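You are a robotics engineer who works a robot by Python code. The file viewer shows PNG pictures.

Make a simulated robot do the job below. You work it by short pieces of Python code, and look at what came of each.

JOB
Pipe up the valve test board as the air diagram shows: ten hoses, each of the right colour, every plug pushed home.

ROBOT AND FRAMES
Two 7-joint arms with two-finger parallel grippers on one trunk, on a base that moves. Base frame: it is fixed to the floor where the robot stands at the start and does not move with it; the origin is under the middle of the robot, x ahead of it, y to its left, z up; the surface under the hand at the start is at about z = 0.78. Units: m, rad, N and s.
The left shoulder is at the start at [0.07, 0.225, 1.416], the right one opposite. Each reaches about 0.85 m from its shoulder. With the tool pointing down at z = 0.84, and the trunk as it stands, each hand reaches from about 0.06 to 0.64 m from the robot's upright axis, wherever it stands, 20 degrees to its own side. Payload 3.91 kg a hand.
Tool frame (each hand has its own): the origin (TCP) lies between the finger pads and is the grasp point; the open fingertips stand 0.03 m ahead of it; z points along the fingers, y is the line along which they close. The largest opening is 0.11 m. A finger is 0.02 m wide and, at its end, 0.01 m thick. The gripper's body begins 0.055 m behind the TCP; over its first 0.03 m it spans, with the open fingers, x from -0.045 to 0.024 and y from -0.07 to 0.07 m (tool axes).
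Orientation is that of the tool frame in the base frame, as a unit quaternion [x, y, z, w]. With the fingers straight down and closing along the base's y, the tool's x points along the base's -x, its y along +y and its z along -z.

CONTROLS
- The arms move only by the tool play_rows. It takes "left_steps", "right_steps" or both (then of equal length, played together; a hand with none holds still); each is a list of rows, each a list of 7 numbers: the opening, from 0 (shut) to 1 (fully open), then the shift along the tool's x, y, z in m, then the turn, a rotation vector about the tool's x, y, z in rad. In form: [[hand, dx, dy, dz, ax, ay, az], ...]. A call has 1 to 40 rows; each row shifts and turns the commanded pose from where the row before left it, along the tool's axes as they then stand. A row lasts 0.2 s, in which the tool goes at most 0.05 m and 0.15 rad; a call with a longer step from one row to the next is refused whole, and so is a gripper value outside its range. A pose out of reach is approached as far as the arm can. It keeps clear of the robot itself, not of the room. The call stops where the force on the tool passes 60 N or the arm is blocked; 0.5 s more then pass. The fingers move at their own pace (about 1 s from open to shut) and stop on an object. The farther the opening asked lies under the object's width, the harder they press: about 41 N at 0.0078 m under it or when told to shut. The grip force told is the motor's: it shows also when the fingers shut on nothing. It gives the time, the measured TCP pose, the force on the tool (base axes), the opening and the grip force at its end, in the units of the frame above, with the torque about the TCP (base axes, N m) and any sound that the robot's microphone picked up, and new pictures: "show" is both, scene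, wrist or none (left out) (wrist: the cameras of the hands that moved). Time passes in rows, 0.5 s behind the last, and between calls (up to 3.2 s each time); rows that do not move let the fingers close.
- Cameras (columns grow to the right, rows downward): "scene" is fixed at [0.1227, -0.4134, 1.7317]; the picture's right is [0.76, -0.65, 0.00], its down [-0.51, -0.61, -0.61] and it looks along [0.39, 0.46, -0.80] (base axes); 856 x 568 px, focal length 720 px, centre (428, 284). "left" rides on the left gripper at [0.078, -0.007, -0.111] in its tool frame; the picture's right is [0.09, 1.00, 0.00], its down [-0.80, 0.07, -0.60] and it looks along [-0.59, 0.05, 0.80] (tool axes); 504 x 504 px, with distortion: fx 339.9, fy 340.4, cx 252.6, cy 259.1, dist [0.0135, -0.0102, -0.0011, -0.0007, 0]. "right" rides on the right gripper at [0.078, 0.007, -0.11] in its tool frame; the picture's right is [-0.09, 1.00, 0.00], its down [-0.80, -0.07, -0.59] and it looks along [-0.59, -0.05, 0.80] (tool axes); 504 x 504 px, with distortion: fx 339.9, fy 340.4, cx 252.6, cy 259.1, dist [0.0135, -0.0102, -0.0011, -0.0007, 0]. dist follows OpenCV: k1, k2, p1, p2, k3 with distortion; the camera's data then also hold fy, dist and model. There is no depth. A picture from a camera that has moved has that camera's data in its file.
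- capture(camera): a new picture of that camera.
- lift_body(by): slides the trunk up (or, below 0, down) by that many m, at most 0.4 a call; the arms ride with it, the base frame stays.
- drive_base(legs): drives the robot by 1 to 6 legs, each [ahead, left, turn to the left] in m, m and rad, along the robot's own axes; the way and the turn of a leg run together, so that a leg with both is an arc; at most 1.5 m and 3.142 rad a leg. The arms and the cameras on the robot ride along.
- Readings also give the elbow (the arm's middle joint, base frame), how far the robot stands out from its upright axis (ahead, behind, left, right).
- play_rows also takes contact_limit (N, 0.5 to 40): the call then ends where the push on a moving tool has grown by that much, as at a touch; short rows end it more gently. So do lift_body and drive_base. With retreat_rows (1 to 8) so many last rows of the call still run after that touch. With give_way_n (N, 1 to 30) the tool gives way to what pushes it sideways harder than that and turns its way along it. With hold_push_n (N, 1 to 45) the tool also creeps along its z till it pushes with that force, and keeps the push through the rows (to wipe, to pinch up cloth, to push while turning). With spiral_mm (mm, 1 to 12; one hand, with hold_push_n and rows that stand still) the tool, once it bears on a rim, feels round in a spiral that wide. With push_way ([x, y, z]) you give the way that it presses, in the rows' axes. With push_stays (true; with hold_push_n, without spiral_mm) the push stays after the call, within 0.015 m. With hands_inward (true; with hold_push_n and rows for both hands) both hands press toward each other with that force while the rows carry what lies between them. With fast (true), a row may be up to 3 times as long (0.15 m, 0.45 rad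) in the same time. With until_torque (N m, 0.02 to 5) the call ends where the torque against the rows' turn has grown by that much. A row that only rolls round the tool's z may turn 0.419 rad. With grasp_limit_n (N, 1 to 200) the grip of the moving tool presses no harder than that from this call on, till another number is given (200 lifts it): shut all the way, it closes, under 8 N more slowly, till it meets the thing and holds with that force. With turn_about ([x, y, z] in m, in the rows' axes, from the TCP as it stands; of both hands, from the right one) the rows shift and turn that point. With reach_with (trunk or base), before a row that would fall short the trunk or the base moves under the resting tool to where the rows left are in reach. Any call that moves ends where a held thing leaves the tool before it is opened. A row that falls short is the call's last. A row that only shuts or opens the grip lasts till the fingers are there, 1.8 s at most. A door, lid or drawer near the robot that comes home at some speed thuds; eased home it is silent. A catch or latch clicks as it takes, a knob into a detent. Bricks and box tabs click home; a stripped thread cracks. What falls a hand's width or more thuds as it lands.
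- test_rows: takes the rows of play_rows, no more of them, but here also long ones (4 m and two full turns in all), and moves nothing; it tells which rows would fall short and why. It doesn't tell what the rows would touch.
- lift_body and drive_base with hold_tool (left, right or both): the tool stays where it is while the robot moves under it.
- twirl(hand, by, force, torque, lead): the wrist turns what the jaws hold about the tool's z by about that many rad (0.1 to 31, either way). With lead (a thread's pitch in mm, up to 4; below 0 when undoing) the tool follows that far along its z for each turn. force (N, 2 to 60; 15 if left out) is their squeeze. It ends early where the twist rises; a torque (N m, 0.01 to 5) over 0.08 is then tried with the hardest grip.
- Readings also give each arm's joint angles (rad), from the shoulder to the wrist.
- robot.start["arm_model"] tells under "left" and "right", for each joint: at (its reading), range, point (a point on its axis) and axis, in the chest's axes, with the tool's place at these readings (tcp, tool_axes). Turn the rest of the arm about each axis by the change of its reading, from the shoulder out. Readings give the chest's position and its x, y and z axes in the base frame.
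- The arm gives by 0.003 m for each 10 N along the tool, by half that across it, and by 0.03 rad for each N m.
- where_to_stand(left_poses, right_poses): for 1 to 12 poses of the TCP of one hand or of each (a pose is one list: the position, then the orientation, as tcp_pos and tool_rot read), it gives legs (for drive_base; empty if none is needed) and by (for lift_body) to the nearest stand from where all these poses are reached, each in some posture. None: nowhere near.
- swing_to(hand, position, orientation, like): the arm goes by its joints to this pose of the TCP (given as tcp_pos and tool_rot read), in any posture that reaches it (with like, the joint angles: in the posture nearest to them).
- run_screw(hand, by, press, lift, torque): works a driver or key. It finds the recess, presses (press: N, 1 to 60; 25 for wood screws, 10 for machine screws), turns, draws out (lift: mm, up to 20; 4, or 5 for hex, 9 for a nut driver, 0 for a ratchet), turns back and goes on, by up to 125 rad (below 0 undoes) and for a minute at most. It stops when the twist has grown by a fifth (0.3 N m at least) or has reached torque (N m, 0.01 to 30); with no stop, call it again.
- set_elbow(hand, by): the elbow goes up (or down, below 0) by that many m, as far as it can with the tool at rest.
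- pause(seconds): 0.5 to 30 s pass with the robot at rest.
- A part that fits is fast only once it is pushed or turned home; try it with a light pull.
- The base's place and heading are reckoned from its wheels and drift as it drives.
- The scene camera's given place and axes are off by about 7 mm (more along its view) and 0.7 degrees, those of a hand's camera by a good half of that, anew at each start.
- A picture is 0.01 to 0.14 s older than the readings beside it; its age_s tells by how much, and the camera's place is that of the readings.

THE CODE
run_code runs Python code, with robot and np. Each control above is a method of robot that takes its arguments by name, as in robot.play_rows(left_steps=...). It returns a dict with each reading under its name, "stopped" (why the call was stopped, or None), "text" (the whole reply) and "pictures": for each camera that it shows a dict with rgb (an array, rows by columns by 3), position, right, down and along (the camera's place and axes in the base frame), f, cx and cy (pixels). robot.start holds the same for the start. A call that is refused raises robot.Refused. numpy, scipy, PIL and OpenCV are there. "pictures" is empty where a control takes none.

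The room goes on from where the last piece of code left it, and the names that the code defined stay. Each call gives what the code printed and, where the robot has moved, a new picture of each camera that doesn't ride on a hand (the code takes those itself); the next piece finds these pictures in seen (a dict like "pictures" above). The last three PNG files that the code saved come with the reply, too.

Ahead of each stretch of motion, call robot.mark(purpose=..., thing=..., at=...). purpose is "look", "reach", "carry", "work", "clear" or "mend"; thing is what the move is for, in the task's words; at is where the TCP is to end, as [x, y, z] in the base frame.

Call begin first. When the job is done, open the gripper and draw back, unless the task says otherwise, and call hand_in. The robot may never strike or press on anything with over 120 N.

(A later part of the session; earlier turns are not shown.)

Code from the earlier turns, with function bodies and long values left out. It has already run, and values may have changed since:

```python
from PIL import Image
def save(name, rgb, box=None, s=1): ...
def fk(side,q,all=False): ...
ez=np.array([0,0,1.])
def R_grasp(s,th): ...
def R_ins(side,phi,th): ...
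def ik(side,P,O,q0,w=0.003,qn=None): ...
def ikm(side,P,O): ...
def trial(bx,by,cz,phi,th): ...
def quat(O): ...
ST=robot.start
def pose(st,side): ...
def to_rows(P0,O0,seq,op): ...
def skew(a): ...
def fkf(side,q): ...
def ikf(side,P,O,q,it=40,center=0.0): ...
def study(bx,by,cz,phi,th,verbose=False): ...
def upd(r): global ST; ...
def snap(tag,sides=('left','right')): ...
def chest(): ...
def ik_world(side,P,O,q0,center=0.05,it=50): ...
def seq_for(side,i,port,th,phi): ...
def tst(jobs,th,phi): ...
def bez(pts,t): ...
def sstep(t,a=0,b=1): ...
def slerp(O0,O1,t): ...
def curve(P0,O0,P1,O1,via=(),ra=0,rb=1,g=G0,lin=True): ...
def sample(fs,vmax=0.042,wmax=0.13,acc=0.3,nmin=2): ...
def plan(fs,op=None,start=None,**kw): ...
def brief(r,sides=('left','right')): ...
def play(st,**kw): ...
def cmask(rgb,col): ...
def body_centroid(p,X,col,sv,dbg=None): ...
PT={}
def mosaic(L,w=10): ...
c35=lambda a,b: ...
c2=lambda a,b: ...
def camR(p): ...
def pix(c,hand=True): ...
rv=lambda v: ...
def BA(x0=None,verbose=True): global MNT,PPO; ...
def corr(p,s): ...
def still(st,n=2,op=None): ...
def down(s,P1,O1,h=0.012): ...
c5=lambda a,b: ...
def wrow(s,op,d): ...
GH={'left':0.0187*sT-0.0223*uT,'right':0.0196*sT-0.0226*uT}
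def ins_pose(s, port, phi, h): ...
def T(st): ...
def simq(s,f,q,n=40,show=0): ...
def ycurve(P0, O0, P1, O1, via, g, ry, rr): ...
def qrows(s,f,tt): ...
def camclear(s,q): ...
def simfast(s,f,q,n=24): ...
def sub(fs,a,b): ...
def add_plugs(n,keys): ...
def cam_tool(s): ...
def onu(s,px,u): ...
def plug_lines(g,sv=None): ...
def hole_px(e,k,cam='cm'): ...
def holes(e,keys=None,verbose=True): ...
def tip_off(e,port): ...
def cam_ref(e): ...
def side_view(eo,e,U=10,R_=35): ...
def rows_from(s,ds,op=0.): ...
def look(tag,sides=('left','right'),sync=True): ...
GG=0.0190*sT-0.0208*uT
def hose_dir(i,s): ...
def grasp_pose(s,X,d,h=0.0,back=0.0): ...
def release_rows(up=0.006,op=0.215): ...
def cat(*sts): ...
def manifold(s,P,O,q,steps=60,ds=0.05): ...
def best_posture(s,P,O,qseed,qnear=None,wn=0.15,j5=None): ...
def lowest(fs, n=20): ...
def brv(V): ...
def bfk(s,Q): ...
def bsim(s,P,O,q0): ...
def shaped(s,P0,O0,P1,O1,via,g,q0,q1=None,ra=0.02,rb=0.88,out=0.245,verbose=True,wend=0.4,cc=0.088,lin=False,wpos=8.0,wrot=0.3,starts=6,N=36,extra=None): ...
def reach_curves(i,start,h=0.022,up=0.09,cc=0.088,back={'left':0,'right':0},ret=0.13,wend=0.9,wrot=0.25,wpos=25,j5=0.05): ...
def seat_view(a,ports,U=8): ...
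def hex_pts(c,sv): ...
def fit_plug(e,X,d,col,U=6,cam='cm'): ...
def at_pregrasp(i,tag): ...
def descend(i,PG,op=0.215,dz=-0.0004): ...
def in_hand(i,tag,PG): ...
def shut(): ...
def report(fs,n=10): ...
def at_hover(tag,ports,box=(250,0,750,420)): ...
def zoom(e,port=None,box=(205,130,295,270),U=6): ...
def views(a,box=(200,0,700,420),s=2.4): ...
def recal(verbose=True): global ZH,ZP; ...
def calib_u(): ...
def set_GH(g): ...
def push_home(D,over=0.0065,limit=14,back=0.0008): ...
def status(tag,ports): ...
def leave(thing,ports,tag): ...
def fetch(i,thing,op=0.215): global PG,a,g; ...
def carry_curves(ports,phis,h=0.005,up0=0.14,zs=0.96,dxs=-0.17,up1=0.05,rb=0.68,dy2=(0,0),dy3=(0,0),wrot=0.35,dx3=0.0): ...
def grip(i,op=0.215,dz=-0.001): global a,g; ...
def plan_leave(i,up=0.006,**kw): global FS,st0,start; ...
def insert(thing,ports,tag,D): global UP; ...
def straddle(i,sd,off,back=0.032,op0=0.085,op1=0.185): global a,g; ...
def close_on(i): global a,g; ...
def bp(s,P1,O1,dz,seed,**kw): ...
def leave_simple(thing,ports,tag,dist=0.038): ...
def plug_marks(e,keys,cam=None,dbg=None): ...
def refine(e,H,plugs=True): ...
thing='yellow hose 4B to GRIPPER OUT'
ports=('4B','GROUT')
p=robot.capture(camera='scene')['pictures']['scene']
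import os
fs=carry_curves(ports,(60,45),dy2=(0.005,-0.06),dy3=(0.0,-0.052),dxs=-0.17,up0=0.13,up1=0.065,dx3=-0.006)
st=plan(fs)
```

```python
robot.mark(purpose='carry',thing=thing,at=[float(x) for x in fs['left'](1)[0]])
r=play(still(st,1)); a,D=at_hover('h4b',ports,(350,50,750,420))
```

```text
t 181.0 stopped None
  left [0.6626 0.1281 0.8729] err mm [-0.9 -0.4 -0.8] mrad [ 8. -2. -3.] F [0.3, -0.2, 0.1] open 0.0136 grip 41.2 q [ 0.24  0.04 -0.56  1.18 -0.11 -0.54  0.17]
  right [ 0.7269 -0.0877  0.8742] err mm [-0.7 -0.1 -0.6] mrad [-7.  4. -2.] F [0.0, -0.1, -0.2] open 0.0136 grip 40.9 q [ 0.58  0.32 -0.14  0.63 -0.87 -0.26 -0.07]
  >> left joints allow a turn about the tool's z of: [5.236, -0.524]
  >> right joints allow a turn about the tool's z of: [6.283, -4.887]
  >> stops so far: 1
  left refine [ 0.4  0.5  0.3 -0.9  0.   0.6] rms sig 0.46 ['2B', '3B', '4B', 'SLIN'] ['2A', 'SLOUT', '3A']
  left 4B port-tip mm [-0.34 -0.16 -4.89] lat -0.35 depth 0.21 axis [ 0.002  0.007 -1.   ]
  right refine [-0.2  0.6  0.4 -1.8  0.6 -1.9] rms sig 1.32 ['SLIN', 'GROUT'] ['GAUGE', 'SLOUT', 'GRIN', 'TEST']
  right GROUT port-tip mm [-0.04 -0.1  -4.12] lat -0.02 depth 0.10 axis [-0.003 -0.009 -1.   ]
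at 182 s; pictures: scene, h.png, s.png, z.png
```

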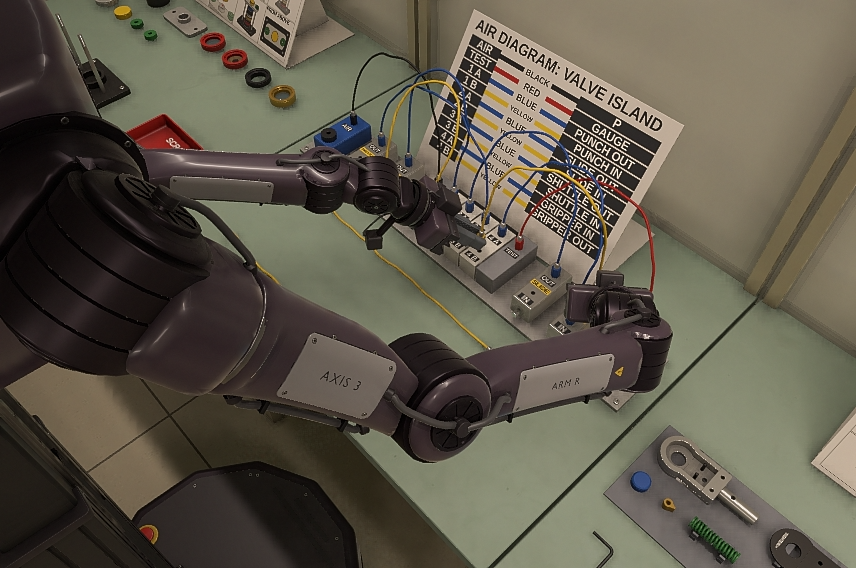

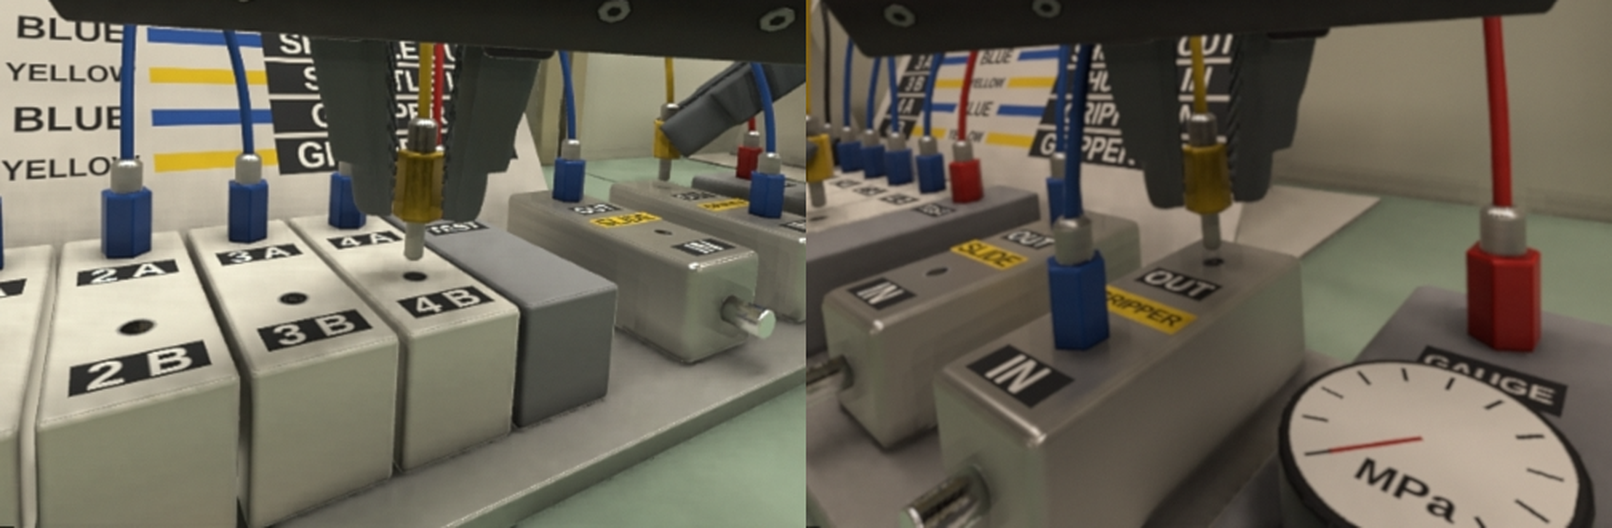

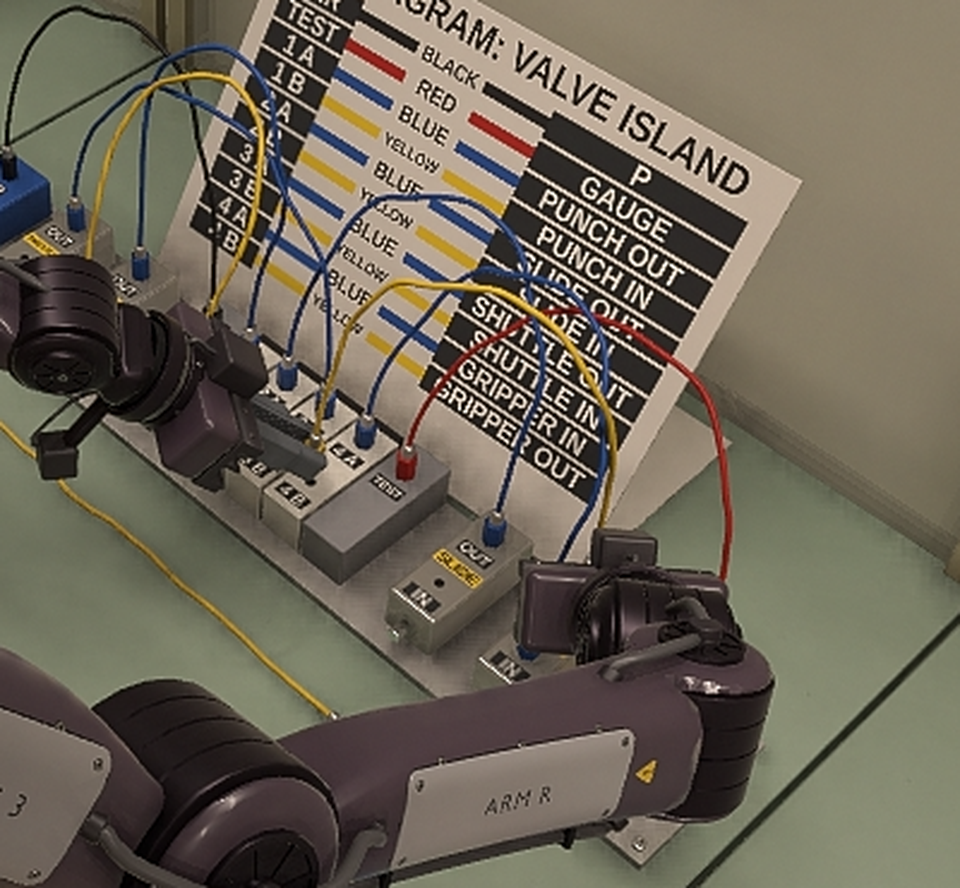

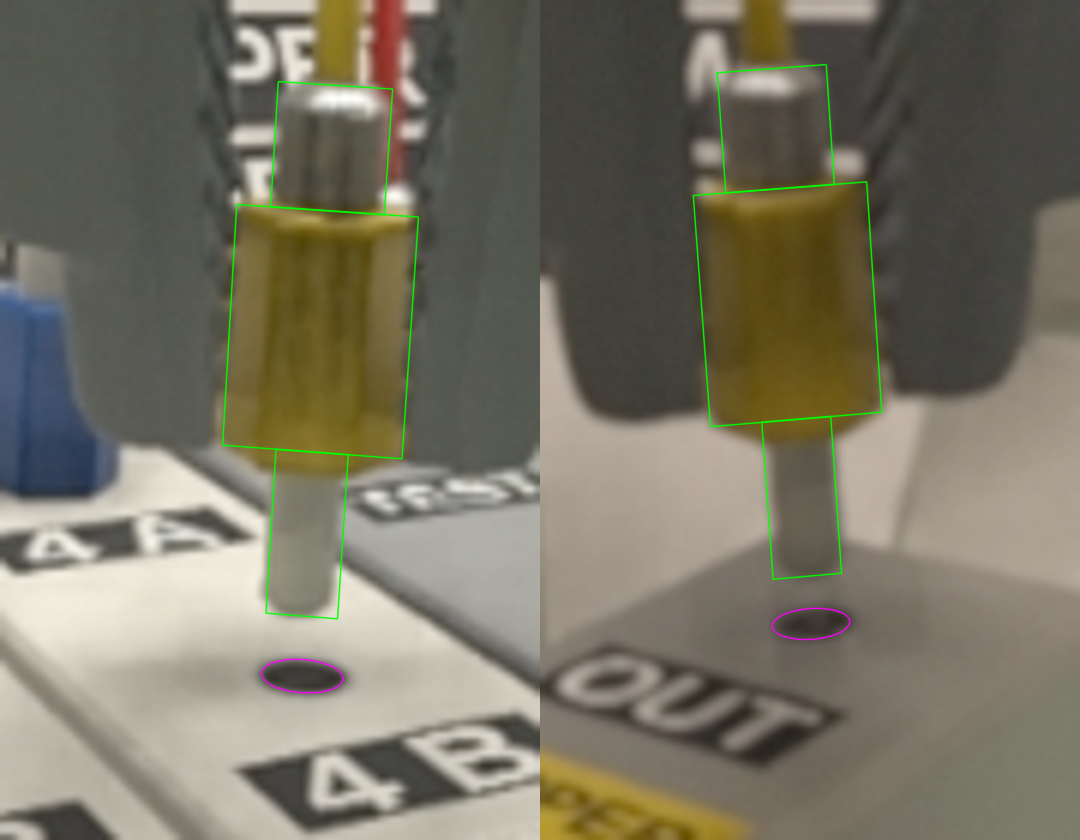

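```python
GH['left'][1]+=0.0003
D={s:tip_off(a[s],p) for s,p in zip(('left','right'),ports)}
ok=insert(thing,ports,'i4b',D)
if ok:
    st0,start=release_rows(UP)
    if UP==0: st0={k:v[1:] for k,v in st0.items()}
    FS=reach_curves(1,start,h=0.022,j5=0.1,ret=0.15); st=cat(st0,plan(FS,{'left':0.215,'right':0.215},start=start)); print(len(st['left_steps']),T(st))
    for t in np.linspace(0,1,11): print(round(t,1),[ (FS[s](t)[0].round(3),FS[s](t)[1][:,2].round(2)) for s in FS])
    lowest(FS)
```

```text
left 4B port-tip mm [-0.49 -0.42 -4.89] lat -0.65 depth 0.21 axis [ 0.002  0.007 -1.   ]
  right GROUT port-tip mm [-0.04 -0.1  -4.12] lat -0.02 depth 0.10 axis [-0.003 -0.009 -1.   ]
t 184.7 stopped stopped in row 12 (right hand): the force on the tool changed by as much as was asked; the commanded pose now lies on the row's line, as far along as the tool got
  left [0.6626 0.1278 0.8555] err mm [ 0.5 -0.1  6.5] mrad [-9. -6.  3.] F [-3.1, 1.6, 1.3] open 0.0136 grip 41.1 q [ 0.26  0.02 -0.56  1.09 -0.1  -0.47  0.16]
  right [ 0.7264 -0.0884  0.8565] err mm [-0.8 -0.1  6.5] mrad [14. -6.  5.] F [-5.0, 0.7, 5.3] open 0.0136 grip 41.5 q [ 0.68  0.3  -0.17  0.4  -0.86 -0.16 -0.17]
  >> left joints allow a turn about the tool's z of: [5.236, -0.524]
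  >> right joints allow a turn about the tool's z of: [6.283, -4.887]
  >> heard: snap, snap
  >> stops so far: 1
  >> stopped in row 12 (right hand): the force on the tool changed by as much as was asked; the commanded pose now lies on the row's line, as far along as the tool got
  left refine [-0.2  0.9 -0.4 -1.   0.3  0.4] rms sig 0.44 ['2B', '3B', 'SLIN'] ['2A', 'SLOUT', '3A']
  left 4B port-tip mm [-0.42  0.19 13.78] lat -0.02 depth 0.46 axis [ 0.007 -0.002 -1.   ]
  right refine [ 0.1  0.4 -0.1 -1.   0.2 -0.7] rms sig 0.52 ['SLIN'] ['GAUGE', 'GRIN', 'TEST']
  right GROUT port-tip mm [ 0.2   0.51 13.28] lat 0.22 depth -0.50 axis [ 0.005  0.005 -1.   ]
home
left cost 0.99 w [ 0.16 -0.24 -0.01  0.05 -0.06 -0.06  0.06 -0.23 -0.02  0.02 -0.01 -0.01  0.02 -0.01 -0.01] 
   min j2 0.02 margin 0.37 cam 0.087 err 0.0002 end [ 0.5   0.31 -0.9   0.96 -0.15 -1.57 -0.78] want [ 0.48  0.3  -0.92  0.96  0.1  -1.57 -0.99]
right cost 1.84 w [-0.31 -0.27  0.35 -0.07 -0.12  0.2  -0.03 -0.14  0.36  0.04  0.   -0.03  0.04  0.   -0.03] 
   min j2 0.01 margin 0.33 cam 0.084 err 0.0005 end [ 0.62  0.01 -1.01  0.69 -0.17 -1.61 -0.65] want [ 0.6   0.01 -1.03  0.7   0.06 -1.62 -0.85]
24 every row is in reach
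0.0 [(array([0.664, 0.127, 0.855]), array([ 0.64, -0.37, -0.68])), (array([ 0.727, -0.089,  0.856]), array([ 0.52,  0.52, -0.68]))]
0.1 [(array([0.638, 0.149, 0.886]), array([ 0.64, -0.36, -0.68])), (array([ 0.705, -0.106,  0.887]), array([ 0.52,  0.52, -0.68]))]
0.2 [(array([0.617, 0.18 , 0.907]), array([ 0.66, -0.3 , -0.69])), (array([ 0.685, -0.112,  0.909]), array([ 0.49,  0.46, -0.73]))]
0.3 [(array([0.601, 0.216, 0.919]), array([ 0.68, -0.17, -0.71])), (array([ 0.665, -0.108,  0.922]), array([ 0.5 ,  0.32, -0.81]))]
0.4 [(array([0.589, 0.256, 0.925]), array([ 0.64, -0.01, -0.77])), (array([ 0.644, -0.096,  0.926]), array([ 0.53,  0.14, -0.83]))]
0.5 [(array([0.582, 0.297, 0.923]), array([ 0.56,  0.17, -0.81])), (array([ 0.625, -0.081,  0.922]), array([ 0.54, -0.02, -0.84]))]
0.6 [(array([0.578, 0.337, 0.914]), array([ 0.45,  0.34, -0.83])), (array([ 0.609, -0.063,  0.913]), array([ 0.51, -0.18, -0.84]))]
0.7 [(array([0.576, 0.372, 0.9  ]), array([ 0.31,  0.5 , -0.81])), (array([ 0.595, -0.044,  0.899]), array([ 0.42, -0.37, -0.83]))]
0.8 [(array([0.577, 0.402, 0.88 ]), array([ 0.15,  0.61, -0.78])), (array([ 0.587, -0.027,  0.88 ]), array([ 0.25, -0.56, -0.79]))]
0.9 [(array([0.578, 0.422, 0.857]), array([ 0.03,  0.67, -0.74])), (array([ 0.583, -0.015,  0.857]), array([ 0.06, -0.66, -0.75]))]
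1.0 [(array([0.578, 0.429, 0.831]), array([-0.01,  0.68, -0.73])), (array([ 0.582, -0.012,  0.831]), array([ 0.01, -0.68, -0.73]))]
  left lowest [0.578 0.359 0.841] over board [0.641 0.198 0.876]
  right lowest [0.581 0.059 0.841] over board [0.631 0.043 0.857]
at 185 s; pictures: scene, z.png
```

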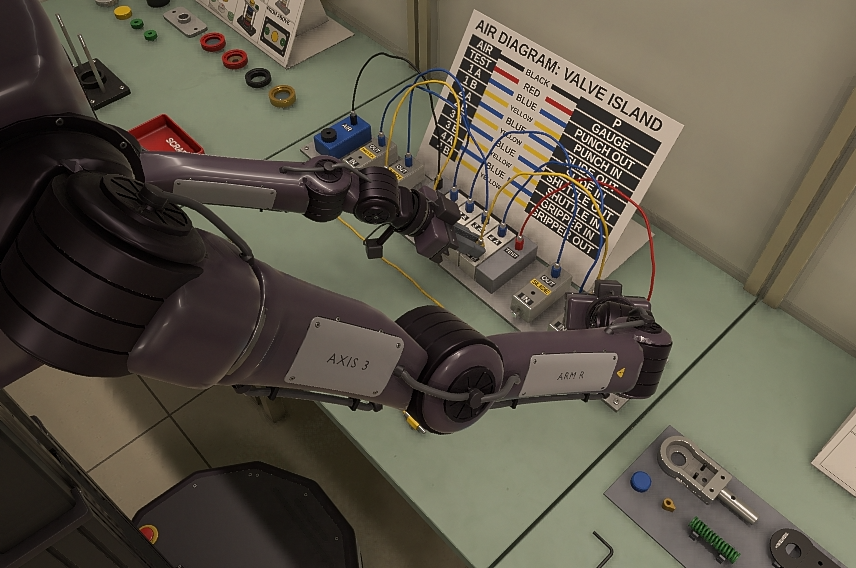

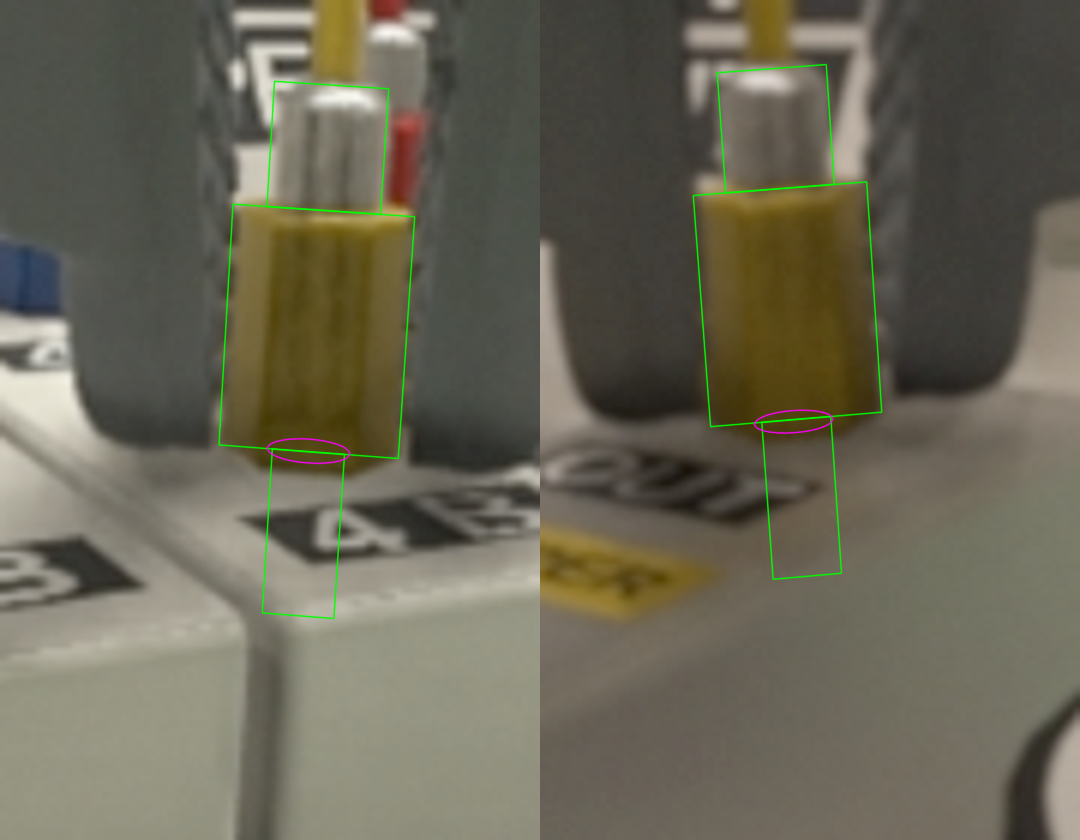

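```python
def reach_one(s,i,start,via_off=np.zeros(3),h=0.022,up=0.09,cc=0.088,ret=0.15,wend=0.9,wrot=0.25,wpos=25,j5=0.1,ra=0.08,off2=np.zeros(3)):
    P0,O0=start[s]; P1,O1=grasp_pose(s,PT[s[0].upper()+str(i)],hose_dir(i,s),h,0); a0=P0+O0@GG; a1=P1+O1@GG
    q1=best_posture(s,P1,O1,[0.3,0.4,-0.9,1.0,0,-1.7,-0.8],j5=j5)
    return shaped(s,P0,O0,P1,O1,[a0-ret*O0[:,2]+0.02*ez+via_off,a1+up*ez+off2],GG,np.array(ST[s+'_joint angles']),q1,ra=ra,rb=0.97,cc=cc,wend=wend,wrot=wrot,wpos=wpos,starts=10)
def leg_gap(f,xy,n=40,tmax=0.7):
    pts=np.array([[x,y,z] for x in(-0.01,0.01) for y in(-0.022,0.022) for z in(0.03,0.01,-0.01)]+[[x,y,-0.055] for x in(-0.045,0.022) for y in(-0.05,0,0.05)])
    return [round(float(np.linalg.norm((f(t)[0]+pts@f(t)[1].T)[:,:2]-xy,axis=1).min()),3) for t in np.linspace(0,tmax,15)]
print(leg_gap(FS['right'],np.array([0.693,-0.078])))
f=reach_one('right',1,start,via_off=np.array([-0.01,-0.035,-0.02]),ret=0.19,wpos=80,off2=np.array([-0.02,-0.01,0]))
print(leg_gap(f,np.array([0.693,-0.078])))
FS2=dict(FS,right=f); st=cat(st0,plan(FS2,{'left':0.215,'right':0.215},start=start)); print(len(st['left_steps']),T(st))
for t in np.linspace(0,1,11): print(round(t,1),f(t)[0].round(3),f(t)[1][:,2].round(2))
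lowest(FS2)
```

```text
[0.01, 0.009, 0.007, 0.005, 0.008, 0.021, 0.017, 0.011, 0.016, 0.026, 0.032, 0.04, 0.049, 0.058, 0.067]
right cost 2.06 w [-0.35 -0.24  0.39 -0.1  -0.11  0.23 -0.02 -0.12  0.41  0.    0.   -0.    0.    0.   -0.  ] 
   min j2 0.01 margin 0.31 cam 0.084 err 0.0007 end [ 0.62  0.01 -1.01  0.69 -0.16 -1.61 -0.66] want [ 0.6   0.01 -1.03  0.7   0.06 -1.62 -0.85]
[0.01, 0.013, 0.01, 0.019, 0.035, 0.046, 0.045, 0.046, 0.05, 0.057, 0.064, 0.068, 0.073, 0.078, 0.083]
25 every row is in reach
0.0 [ 0.727 -0.089  0.856] [ 0.52  0.52 -0.68]
0.1 [ 0.696 -0.12   0.889] [ 0.52  0.52 -0.68]
0.2 [ 0.668 -0.135  0.913] [ 0.48  0.46 -0.75]
0.3 [ 0.643 -0.134  0.928] [ 0.47  0.29 -0.83]
0.4 [ 0.62  -0.123  0.933] [ 0.5   0.11 -0.86]
0.5 [ 0.6   -0.105  0.929] [ 0.52 -0.05 -0.85]
0.6 [ 0.585 -0.084  0.919] [ 0.5  -0.19 -0.84]
0.7 [ 0.576 -0.06   0.903] [ 0.43 -0.37 -0.83]
0.8 [ 0.573 -0.036  0.882] [ 0.26 -0.55 -0.79]
0.9 [ 0.577 -0.019  0.858] [ 0.06 -0.66 -0.75]
1.0 [ 0.582 -0.012  0.831] [ 0.01 -0.68 -0.73]
  left lowest [0.578 0.359 0.841] over board [0.641 0.198 0.876]
  right lowest [0.581 0.059 0.841] over board [0.631 0.043 0.857]
at 185 s; pictures: scene
```

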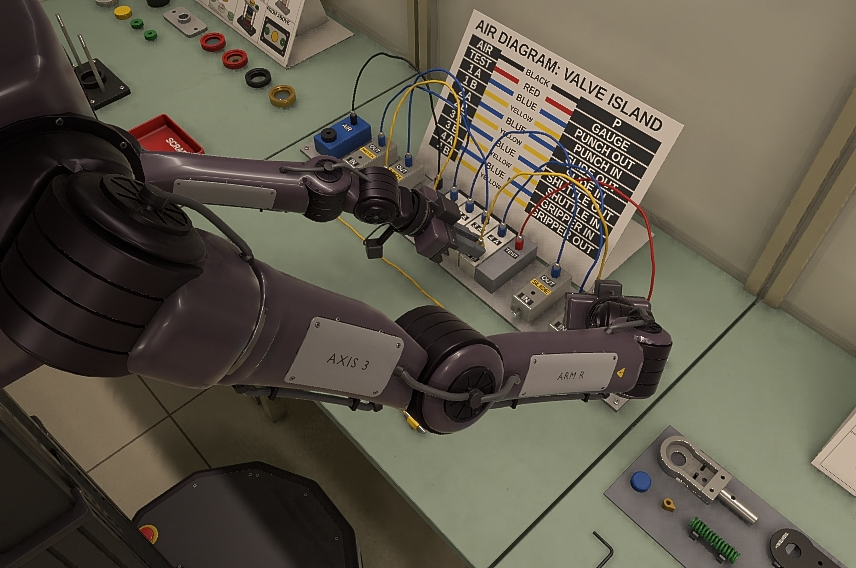

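```python
FS=FS2
ok=leave(thing,ports,'l4b')
thing='yellow hose 2B to SLIDE IN'
if ok: ok=fetch(1,thing)
print(ok)
Image.open('seat.png').save('seat.png')
```

```text
t 187.4 stopped None
  left [0.6373 0.1503 0.8841] err mm [-0.7  0.8 -2. ] mrad [-2.  5.  1.] F [-0.1, 0.2, 0.4] open 0.0236 grip 0.1 q [ 0.14  0.11 -0.53  1.35 -0.13 -0.58  0.18]
  right [ 0.6963 -0.121   0.889 ] err mm [ 0.4 -0.6 -0.2] mrad [ -8.   0. -10.] F [-0.2, -0.1, -0.5] open 0.0236 grip 0.1 q [ 0.44  0.41 -0.08  0.85 -0.95 -0.27  0.01]
  >> left joints allow a turn about the tool's z of: [5.061, -0.698]
  >> right joints allow a turn about the tool's z of: [4.363, -4.712]
  >> stops so far: 1
  left refine [ 0.9 -0.4 -0.5 -0.6  0.   0.2] rms sig 0.86 ['2B', '3B', 'SLIN'] ['2A', '1B']
  right refine [-0.1  0.8 -0.4 -0.6  0.4  1.6] rms sig 1.34 ['SLIN'] ['GAUGE', 'SLOUT']
t 193.4 stopped None
  left [0.5781 0.4295 0.8307] err mm [ 0.4  0.1 -0.6] mrad [-5. -0. -4.] F [0.1, -0.4, 0.7] open 0.0236 grip 0.1 q [ 0.48  0.33 -0.9   1.   -0.15 -1.58 -0.78]
  right [ 0.5828 -0.0128  0.8312] err mm [ 1.2 -1.3 -0.1] mrad [-1.  0. -4.] F [0.1, -0.6, -0.7] open 0.0236 grip 0.0 q [ 0.6   0.03 -1.    0.74 -0.18 -1.64 -0.63]
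  >> left joints allow a turn about the tool's z of: [3.84, -5.236]
  >> right joints allow a turn about the tool's z of: [2.269, -3.142]
  >> stops so far: 1
  L1 [0.5776 0.4469 0.7885] vs map mm [ 0.1 -1.5 -0.1] yaw diff deg -3.3
  R1 [ 0.5831 -0.0316  0.7885] vs map mm [ 1.4 -1.1  0. ] yaw diff deg 0.2
True
at 193 s; pictures: scene, z.png, h.png, seat.png
```

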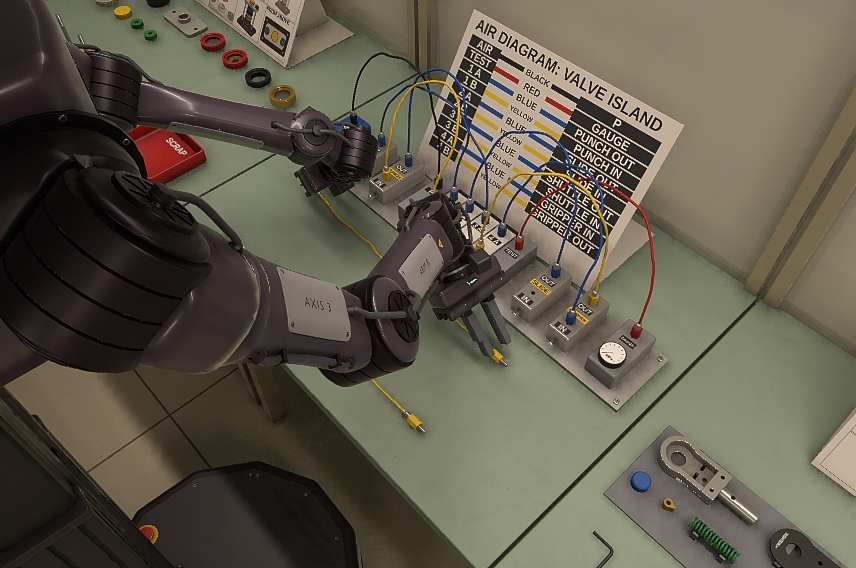

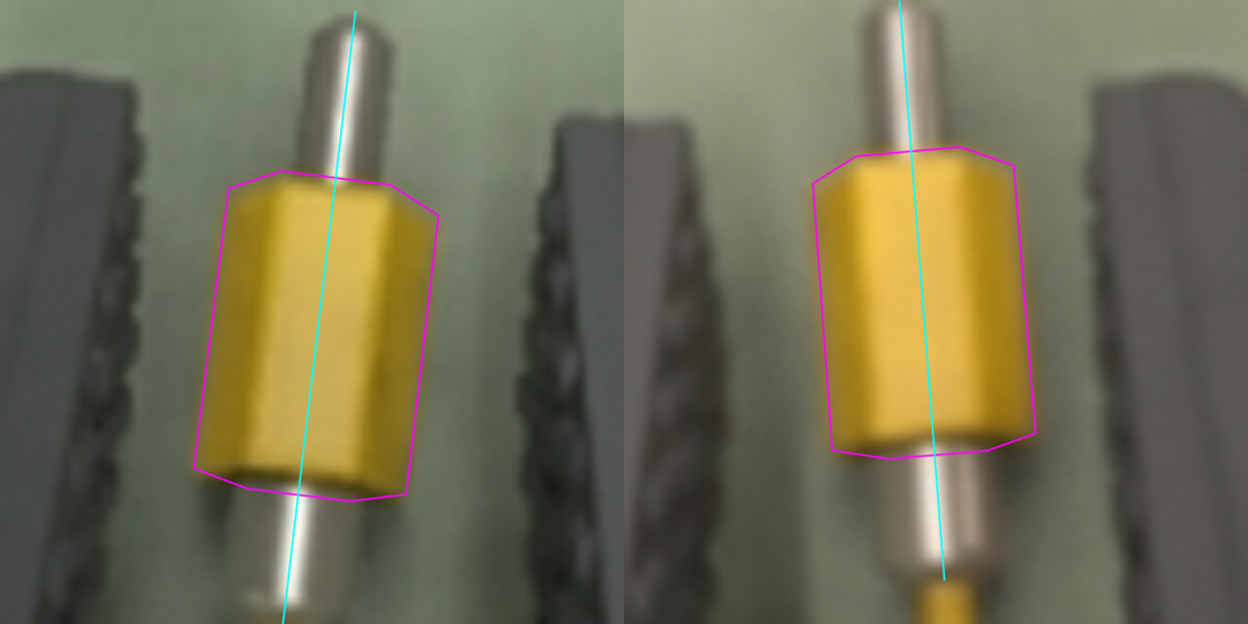

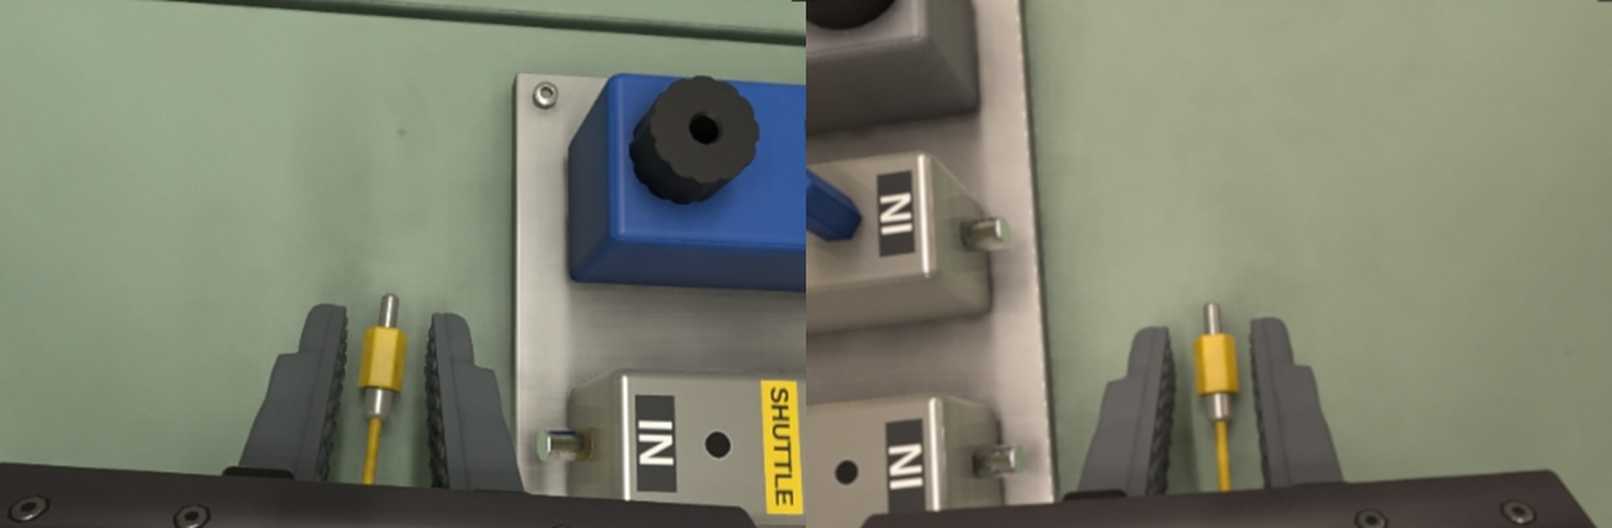

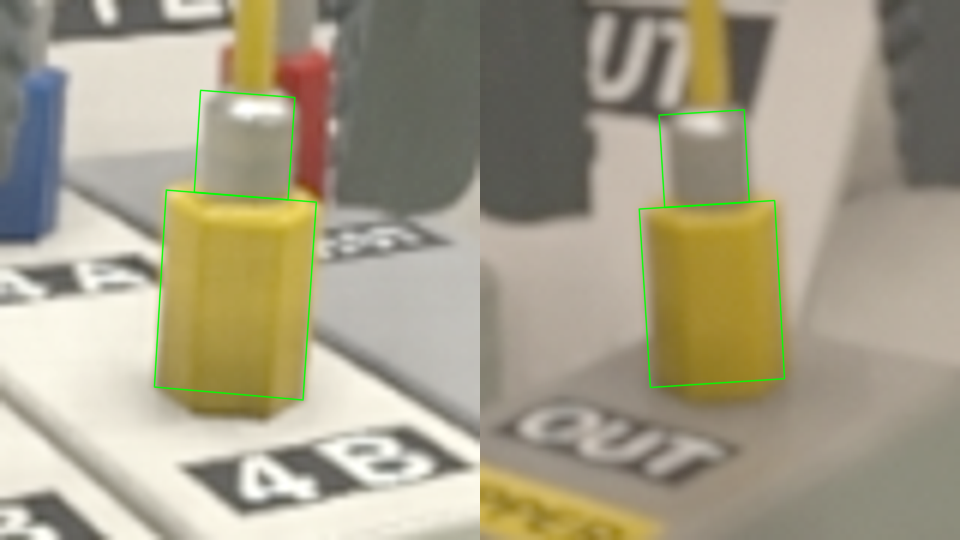

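```python
ok=grip(1,dz=-0.0008); print(ok)
if ok:
    ports=('2B','SLIN')
    fs=carry_curves(ports,(74,62),dy2=(0.035,-0.035),dy3=(0.0,0.0),dxs=-0.17,up0=0.13,dx3=-0.015)
    report(fs,20); lowest(fs); st=plan(fs); print(len(st['left_steps']),T(st))
```

```text
t 195.1 stopped None
  left [0.5752 0.4294 0.8096] err mm [-1.5  1.5  1.1] mrad [ 4. -1. -1.] F [-0.8, 0.6, 3.4] open 0.0236 grip 0.4 q [ 0.5   0.31 -0.97  0.92 -0.14 -1.51 -0.77]
  right [ 0.5821 -0.0121  0.8091] err mm [-0.8  0.5  0.6] mrad [-12.   1.  -2.] F [-2.0, -1.4, 6.3] open 0.0235 grip 0.2 q [ 0.63 -0.04 -1.04  0.56 -0.16 -1.54 -0.63]
  >> left_mean force: [0.2, 0.3, 1.85]
  >> right_mean force: [-0.93, -1.78, 5.91]
  >> left joints allow a turn about the tool's z of: [3.84, -5.236]
  >> right joints allow a turn about the tool's z of: [1.571, -2.793]
  >> stops so far: 1
  left s 0.0188 y 0.0007 u -0.0213 axis y -0.003 z 0.8097
  right s 0.0187 y -0.0001 u -0.0203 axis y 0.006 z 0.8086
t 196.1 stopped None
  left [0.5755 0.4289 0.8096] err mm [-1.2  1.   1.1] mrad [ 6. -0.  3.] F [-0.5, 0.0, 2.7] open 0.0135 grip 41.2 q [ 0.5   0.31 -0.97  0.92 -0.14 -1.51 -0.77]
  right [ 0.5816 -0.0118  0.8078] err mm [-1.3  0.8 -0.7] mrad [-8. -1. -4.] F [-2.8, 0.4, 6.5] open 0.0135 grip 40.6 q [ 0.63 -0.04 -1.04  0.57 -0.16 -1.54 -0.63]
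  >> left_mean force: [-0.49, -0.03, 3.06]
  >> right_mean force: [-1.83, -0.73, 6.38]
  >> left joints allow a turn about the tool's z of: [3.84, -5.236]
  >> right joints allow a turn about the tool's z of: [1.571, -2.793]
  >> stops so far: 1
  left s 0.0190 y 0.0001 u -0.0209 axis y -0.011 z 0.8093
  right s 0.0196 y -0.0002 u -0.0200 axis y 0.002 z 0.8084
True
left cost 1.1 w [ 0.08 -0.09  0.02  0.07 -0.04 -0.1   0.2  -0.1  -0.01  0.   -0.   -0.    0.   -0.   -0.  ] 
   min j2 0.04 margin 0.45 cam 0.09 err 0.0003 end [ 0.13  0.04 -0.45  1.28  0.06 -0.57  0.15] want [ 0.2   0.17 -0.63  1.28  0.06 -0.58  0.37]
right cost 1.8 w [-0.02  0.02  0.09 -0.03 -0.09  0.19 -0.22 -0.16  0.08  0.    0.   -0.    0.    0.   -0.  ] 
   min j2 -0.04 margin 0.36 cam 0.086 err 0.0013 end [ 0.13  0.06  0.02  1.25 -0.49 -0.56 -0.06] want [ 0.14  0.13 -0.08  1.25 -0.48 -0.52  0.05]
0.0 [0.577 0.447 0.787] [ 0.583 -0.032  0.787] taut 0.399 [ 0.05  1.   -0.  ] [ 0.01 -1.   -0.  ] wrists 0.182
0.0 [0.577 0.441 0.811] [ 0.582 -0.03   0.812] taut 0.392 [-0.01  1.   -0.04] [ 0.02 -1.   -0.07] wrists 0.191
0.1 [0.574 0.432 0.833] [ 0.58  -0.029  0.834] taut 0.381 [-0.06  0.99 -0.12] [ 0.03 -0.98 -0.17] wrists 0.211
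0.2 [0.572 0.418 0.853] [ 0.578 -0.027  0.853] taut 0.368 [-0.09  0.97 -0.22] [ 0.05 -0.96 -0.29] wrists 0.233
0.2 [0.569 0.401 0.869] [ 0.576 -0.027  0.87 ] taut 0.354 [-0.09  0.94 -0.33] [ 0.08 -0.91 -0.4 ] wrists 0.257
0.2 [0.568 0.382 0.884] [ 0.574 -0.026  0.884] taut 0.338 [-0.08  0.89 -0.45] [ 0.1  -0.86 -0.5 ] wrists 0.28
0.3 [0.567 0.362 0.895] [ 0.574 -0.025  0.896] taut 0.323 [-0.07  0.82 -0.56] [ 0.12 -0.79 -0.6 ] wrists 0.3
0.4 [0.568 0.342 0.904] [ 0.575 -0.024  0.905] taut 0.308 [-0.06  0.74 -0.67] [ 0.12 -0.71 -0.69] wrists 0.317
0.4 [0.57  0.321 0.911] [ 0.577 -0.023  0.911] taut 0.295 [-0.05  0.63 -0.78] [ 0.11 -0.61 -0.78] wrists 0.331
0.4 [0.574 0.301 0.916] [ 0.582 -0.022  0.916] taut 0.283 [-0.03  0.49 -0.87] [ 0.09 -0.49 -0.86] wrists 0.344
0.5 [0.58  0.282 0.918] [ 0.588 -0.02   0.918] taut 0.274 [-0.02  0.35 -0.94] [ 0.07 -0.36 -0.93] wrists 0.355
0.6 [0.588 0.265 0.918] [ 0.596 -0.018  0.918] taut 0.266 [-0.01  0.21 -0.98] [ 0.04 -0.21 -0.98] wrists 0.364
0.6 [0.597 0.249 0.916] [ 0.605 -0.016  0.916] taut 0.257 [-0.    0.09 -1.  ] [ 0.02 -0.09 -1.  ] wrists 0.369
0.6 [0.608 0.235 0.913] [ 0.616 -0.013  0.912] taut 0.247 [-0.    0.01 -1.  ] [ 0.   -0.01 -1.  ] wrists 0.366
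0.7 [0.62  0.223 0.907] [ 0.628 -0.011  0.907] taut 0.234 [ 0.  0. -1.] [ 0. -0. -1.] wrists 0.354
0.8 [0.632 0.213 0.901] [ 0.64  -0.008  0.901] taut 0.221 [ 0.  0. -1.] [ 0. -0. -1.] wrists 0.342
0.8 [0.644 0.205 0.893] [ 0.652 -0.006  0.893] taut 0.211 [ 0.  0. -1.] [ 0. -0. -1.] wrists 0.331
0.8 [0.656 0.199 0.884] [ 0.664 -0.004  0.884] taut 0.203 [ 0.  0. -1.] [ 0. -0. -1.] wrists 0.324
0.9 [0.666 0.196 0.875] [ 0.674 -0.002  0.875] taut 0.198 [ 0.  0. -1.] [ 0. -0. -1.] wrists 0.318
1.0 [0.674 0.194 0.865] [ 0.682 -0.001  0.865] taut 0.195 [ 0.  0. -1.] [ 0. -0. -1.] wrists 0.315
1.0 [0.679 0.193 0.855] [ 0.687 -0.     0.855] taut 0.193 [ 0.  0. -1.] [ 0. -0. -1.] wrists 0.314
  left lowest [0.573 0.358 0.818] over board [0.648 0.254 0.927]
  right lowest [0.582 0.058 0.818] over board [0.632 0.042 0.834]
22 every row is in reach
at 196 s; pictures: scene, z.png
```

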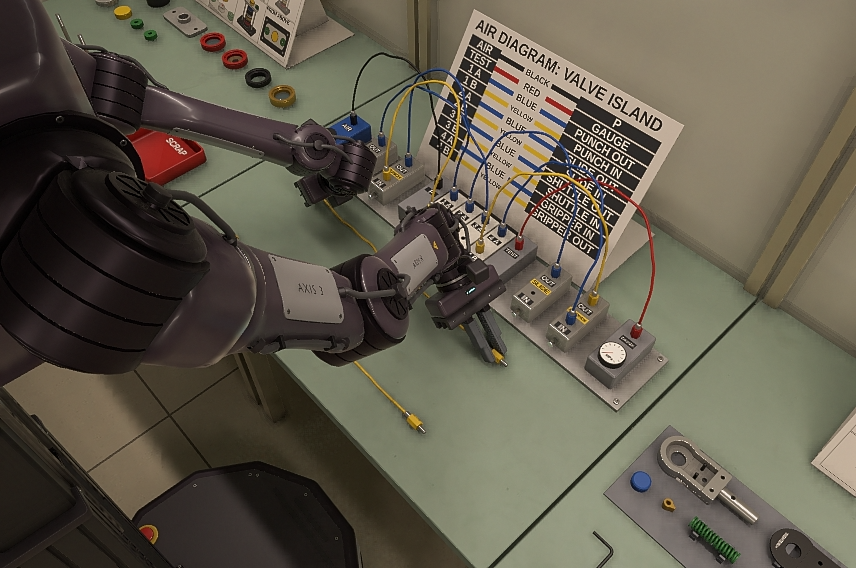

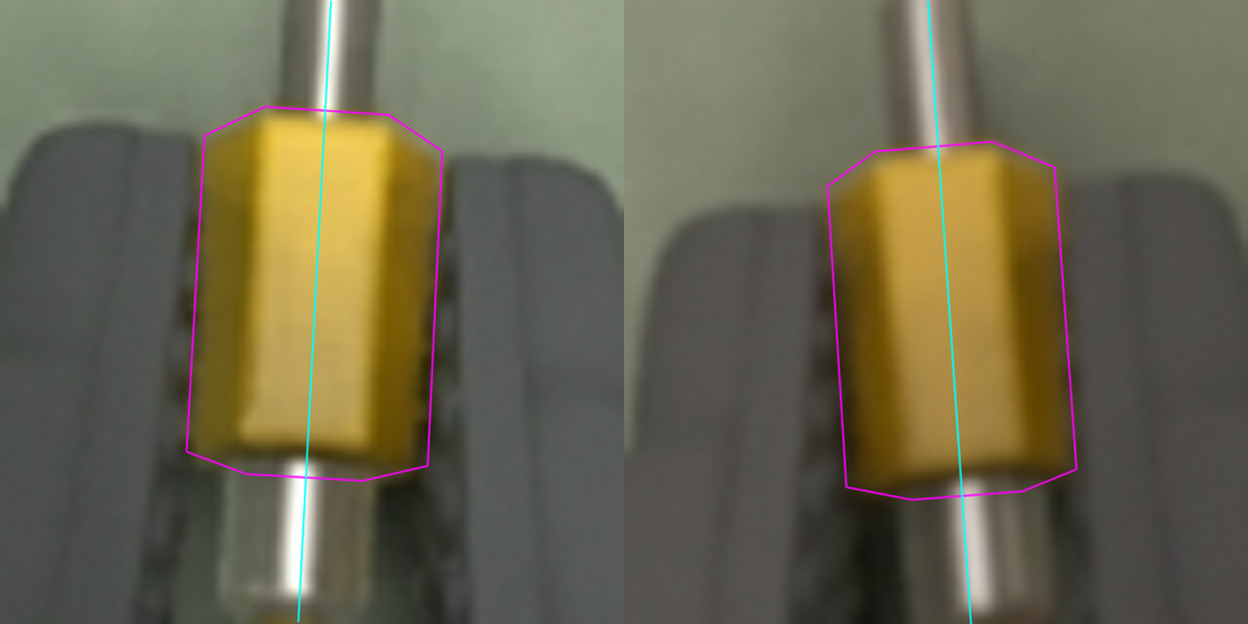

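```python
robot.mark(purpose='carry',thing=thing,at=[float(x) for x in fs['left'](1)[0]])
r=play(still(st,1)); a,D=at_hover('h2b',ports,(320,30,720,400))
```

```text
t 201.8 stopped None
  left [0.6572 0.2005 0.871 ] err mm [-1.   1.1 -2.9] mrad [ 7. -1.  2.] F [0.4, -0.1, -0.4] open 0.0135 grip 41.1 q [ 0.11  0.04 -0.44  1.31  0.08 -0.57  0.13]
  right [ 0.6684 -0.0085  0.8734] err mm [-0.3  1.7 -1.1] mrad [-5. -4.  2.] F [0.5, 0.3, -0.7] open 0.0135 grip 40.5 q [ 0.1   0.05  0.02  1.28 -0.48 -0.56 -0.07]
  >> left joints allow a turn about the tool's z of: [5.411, -0.524]
  >> right joints allow a turn about the tool's z of: [0.698, -4.887]
  >> stops so far: 1
  left refine [ 0.5  0.5 -0.4  0.6  0.2  0.5] rms sig 0.46 ['3B'] ['4A', '4B']
  left 2B port-tip mm [ 0.57 -2.27 -2.51] lat -2.04 depth -1.17 axis [ 0.     0.006 -1.   ]
  right refine [ 1.5  0.7 -0.7 -0.2 -0.3  0.3] rms sig 0.9 ['3B', 'SLIN'] ['GRIN', '4A', '4B']
  right SLIN port-tip mm [-1.47 -2.44 -2.77] lat -1.44 depth 2.45 axis [ 0.005 -0.007 -1.   ]
at 202 s; pictures: scene, h.png, s.png, z.png
```

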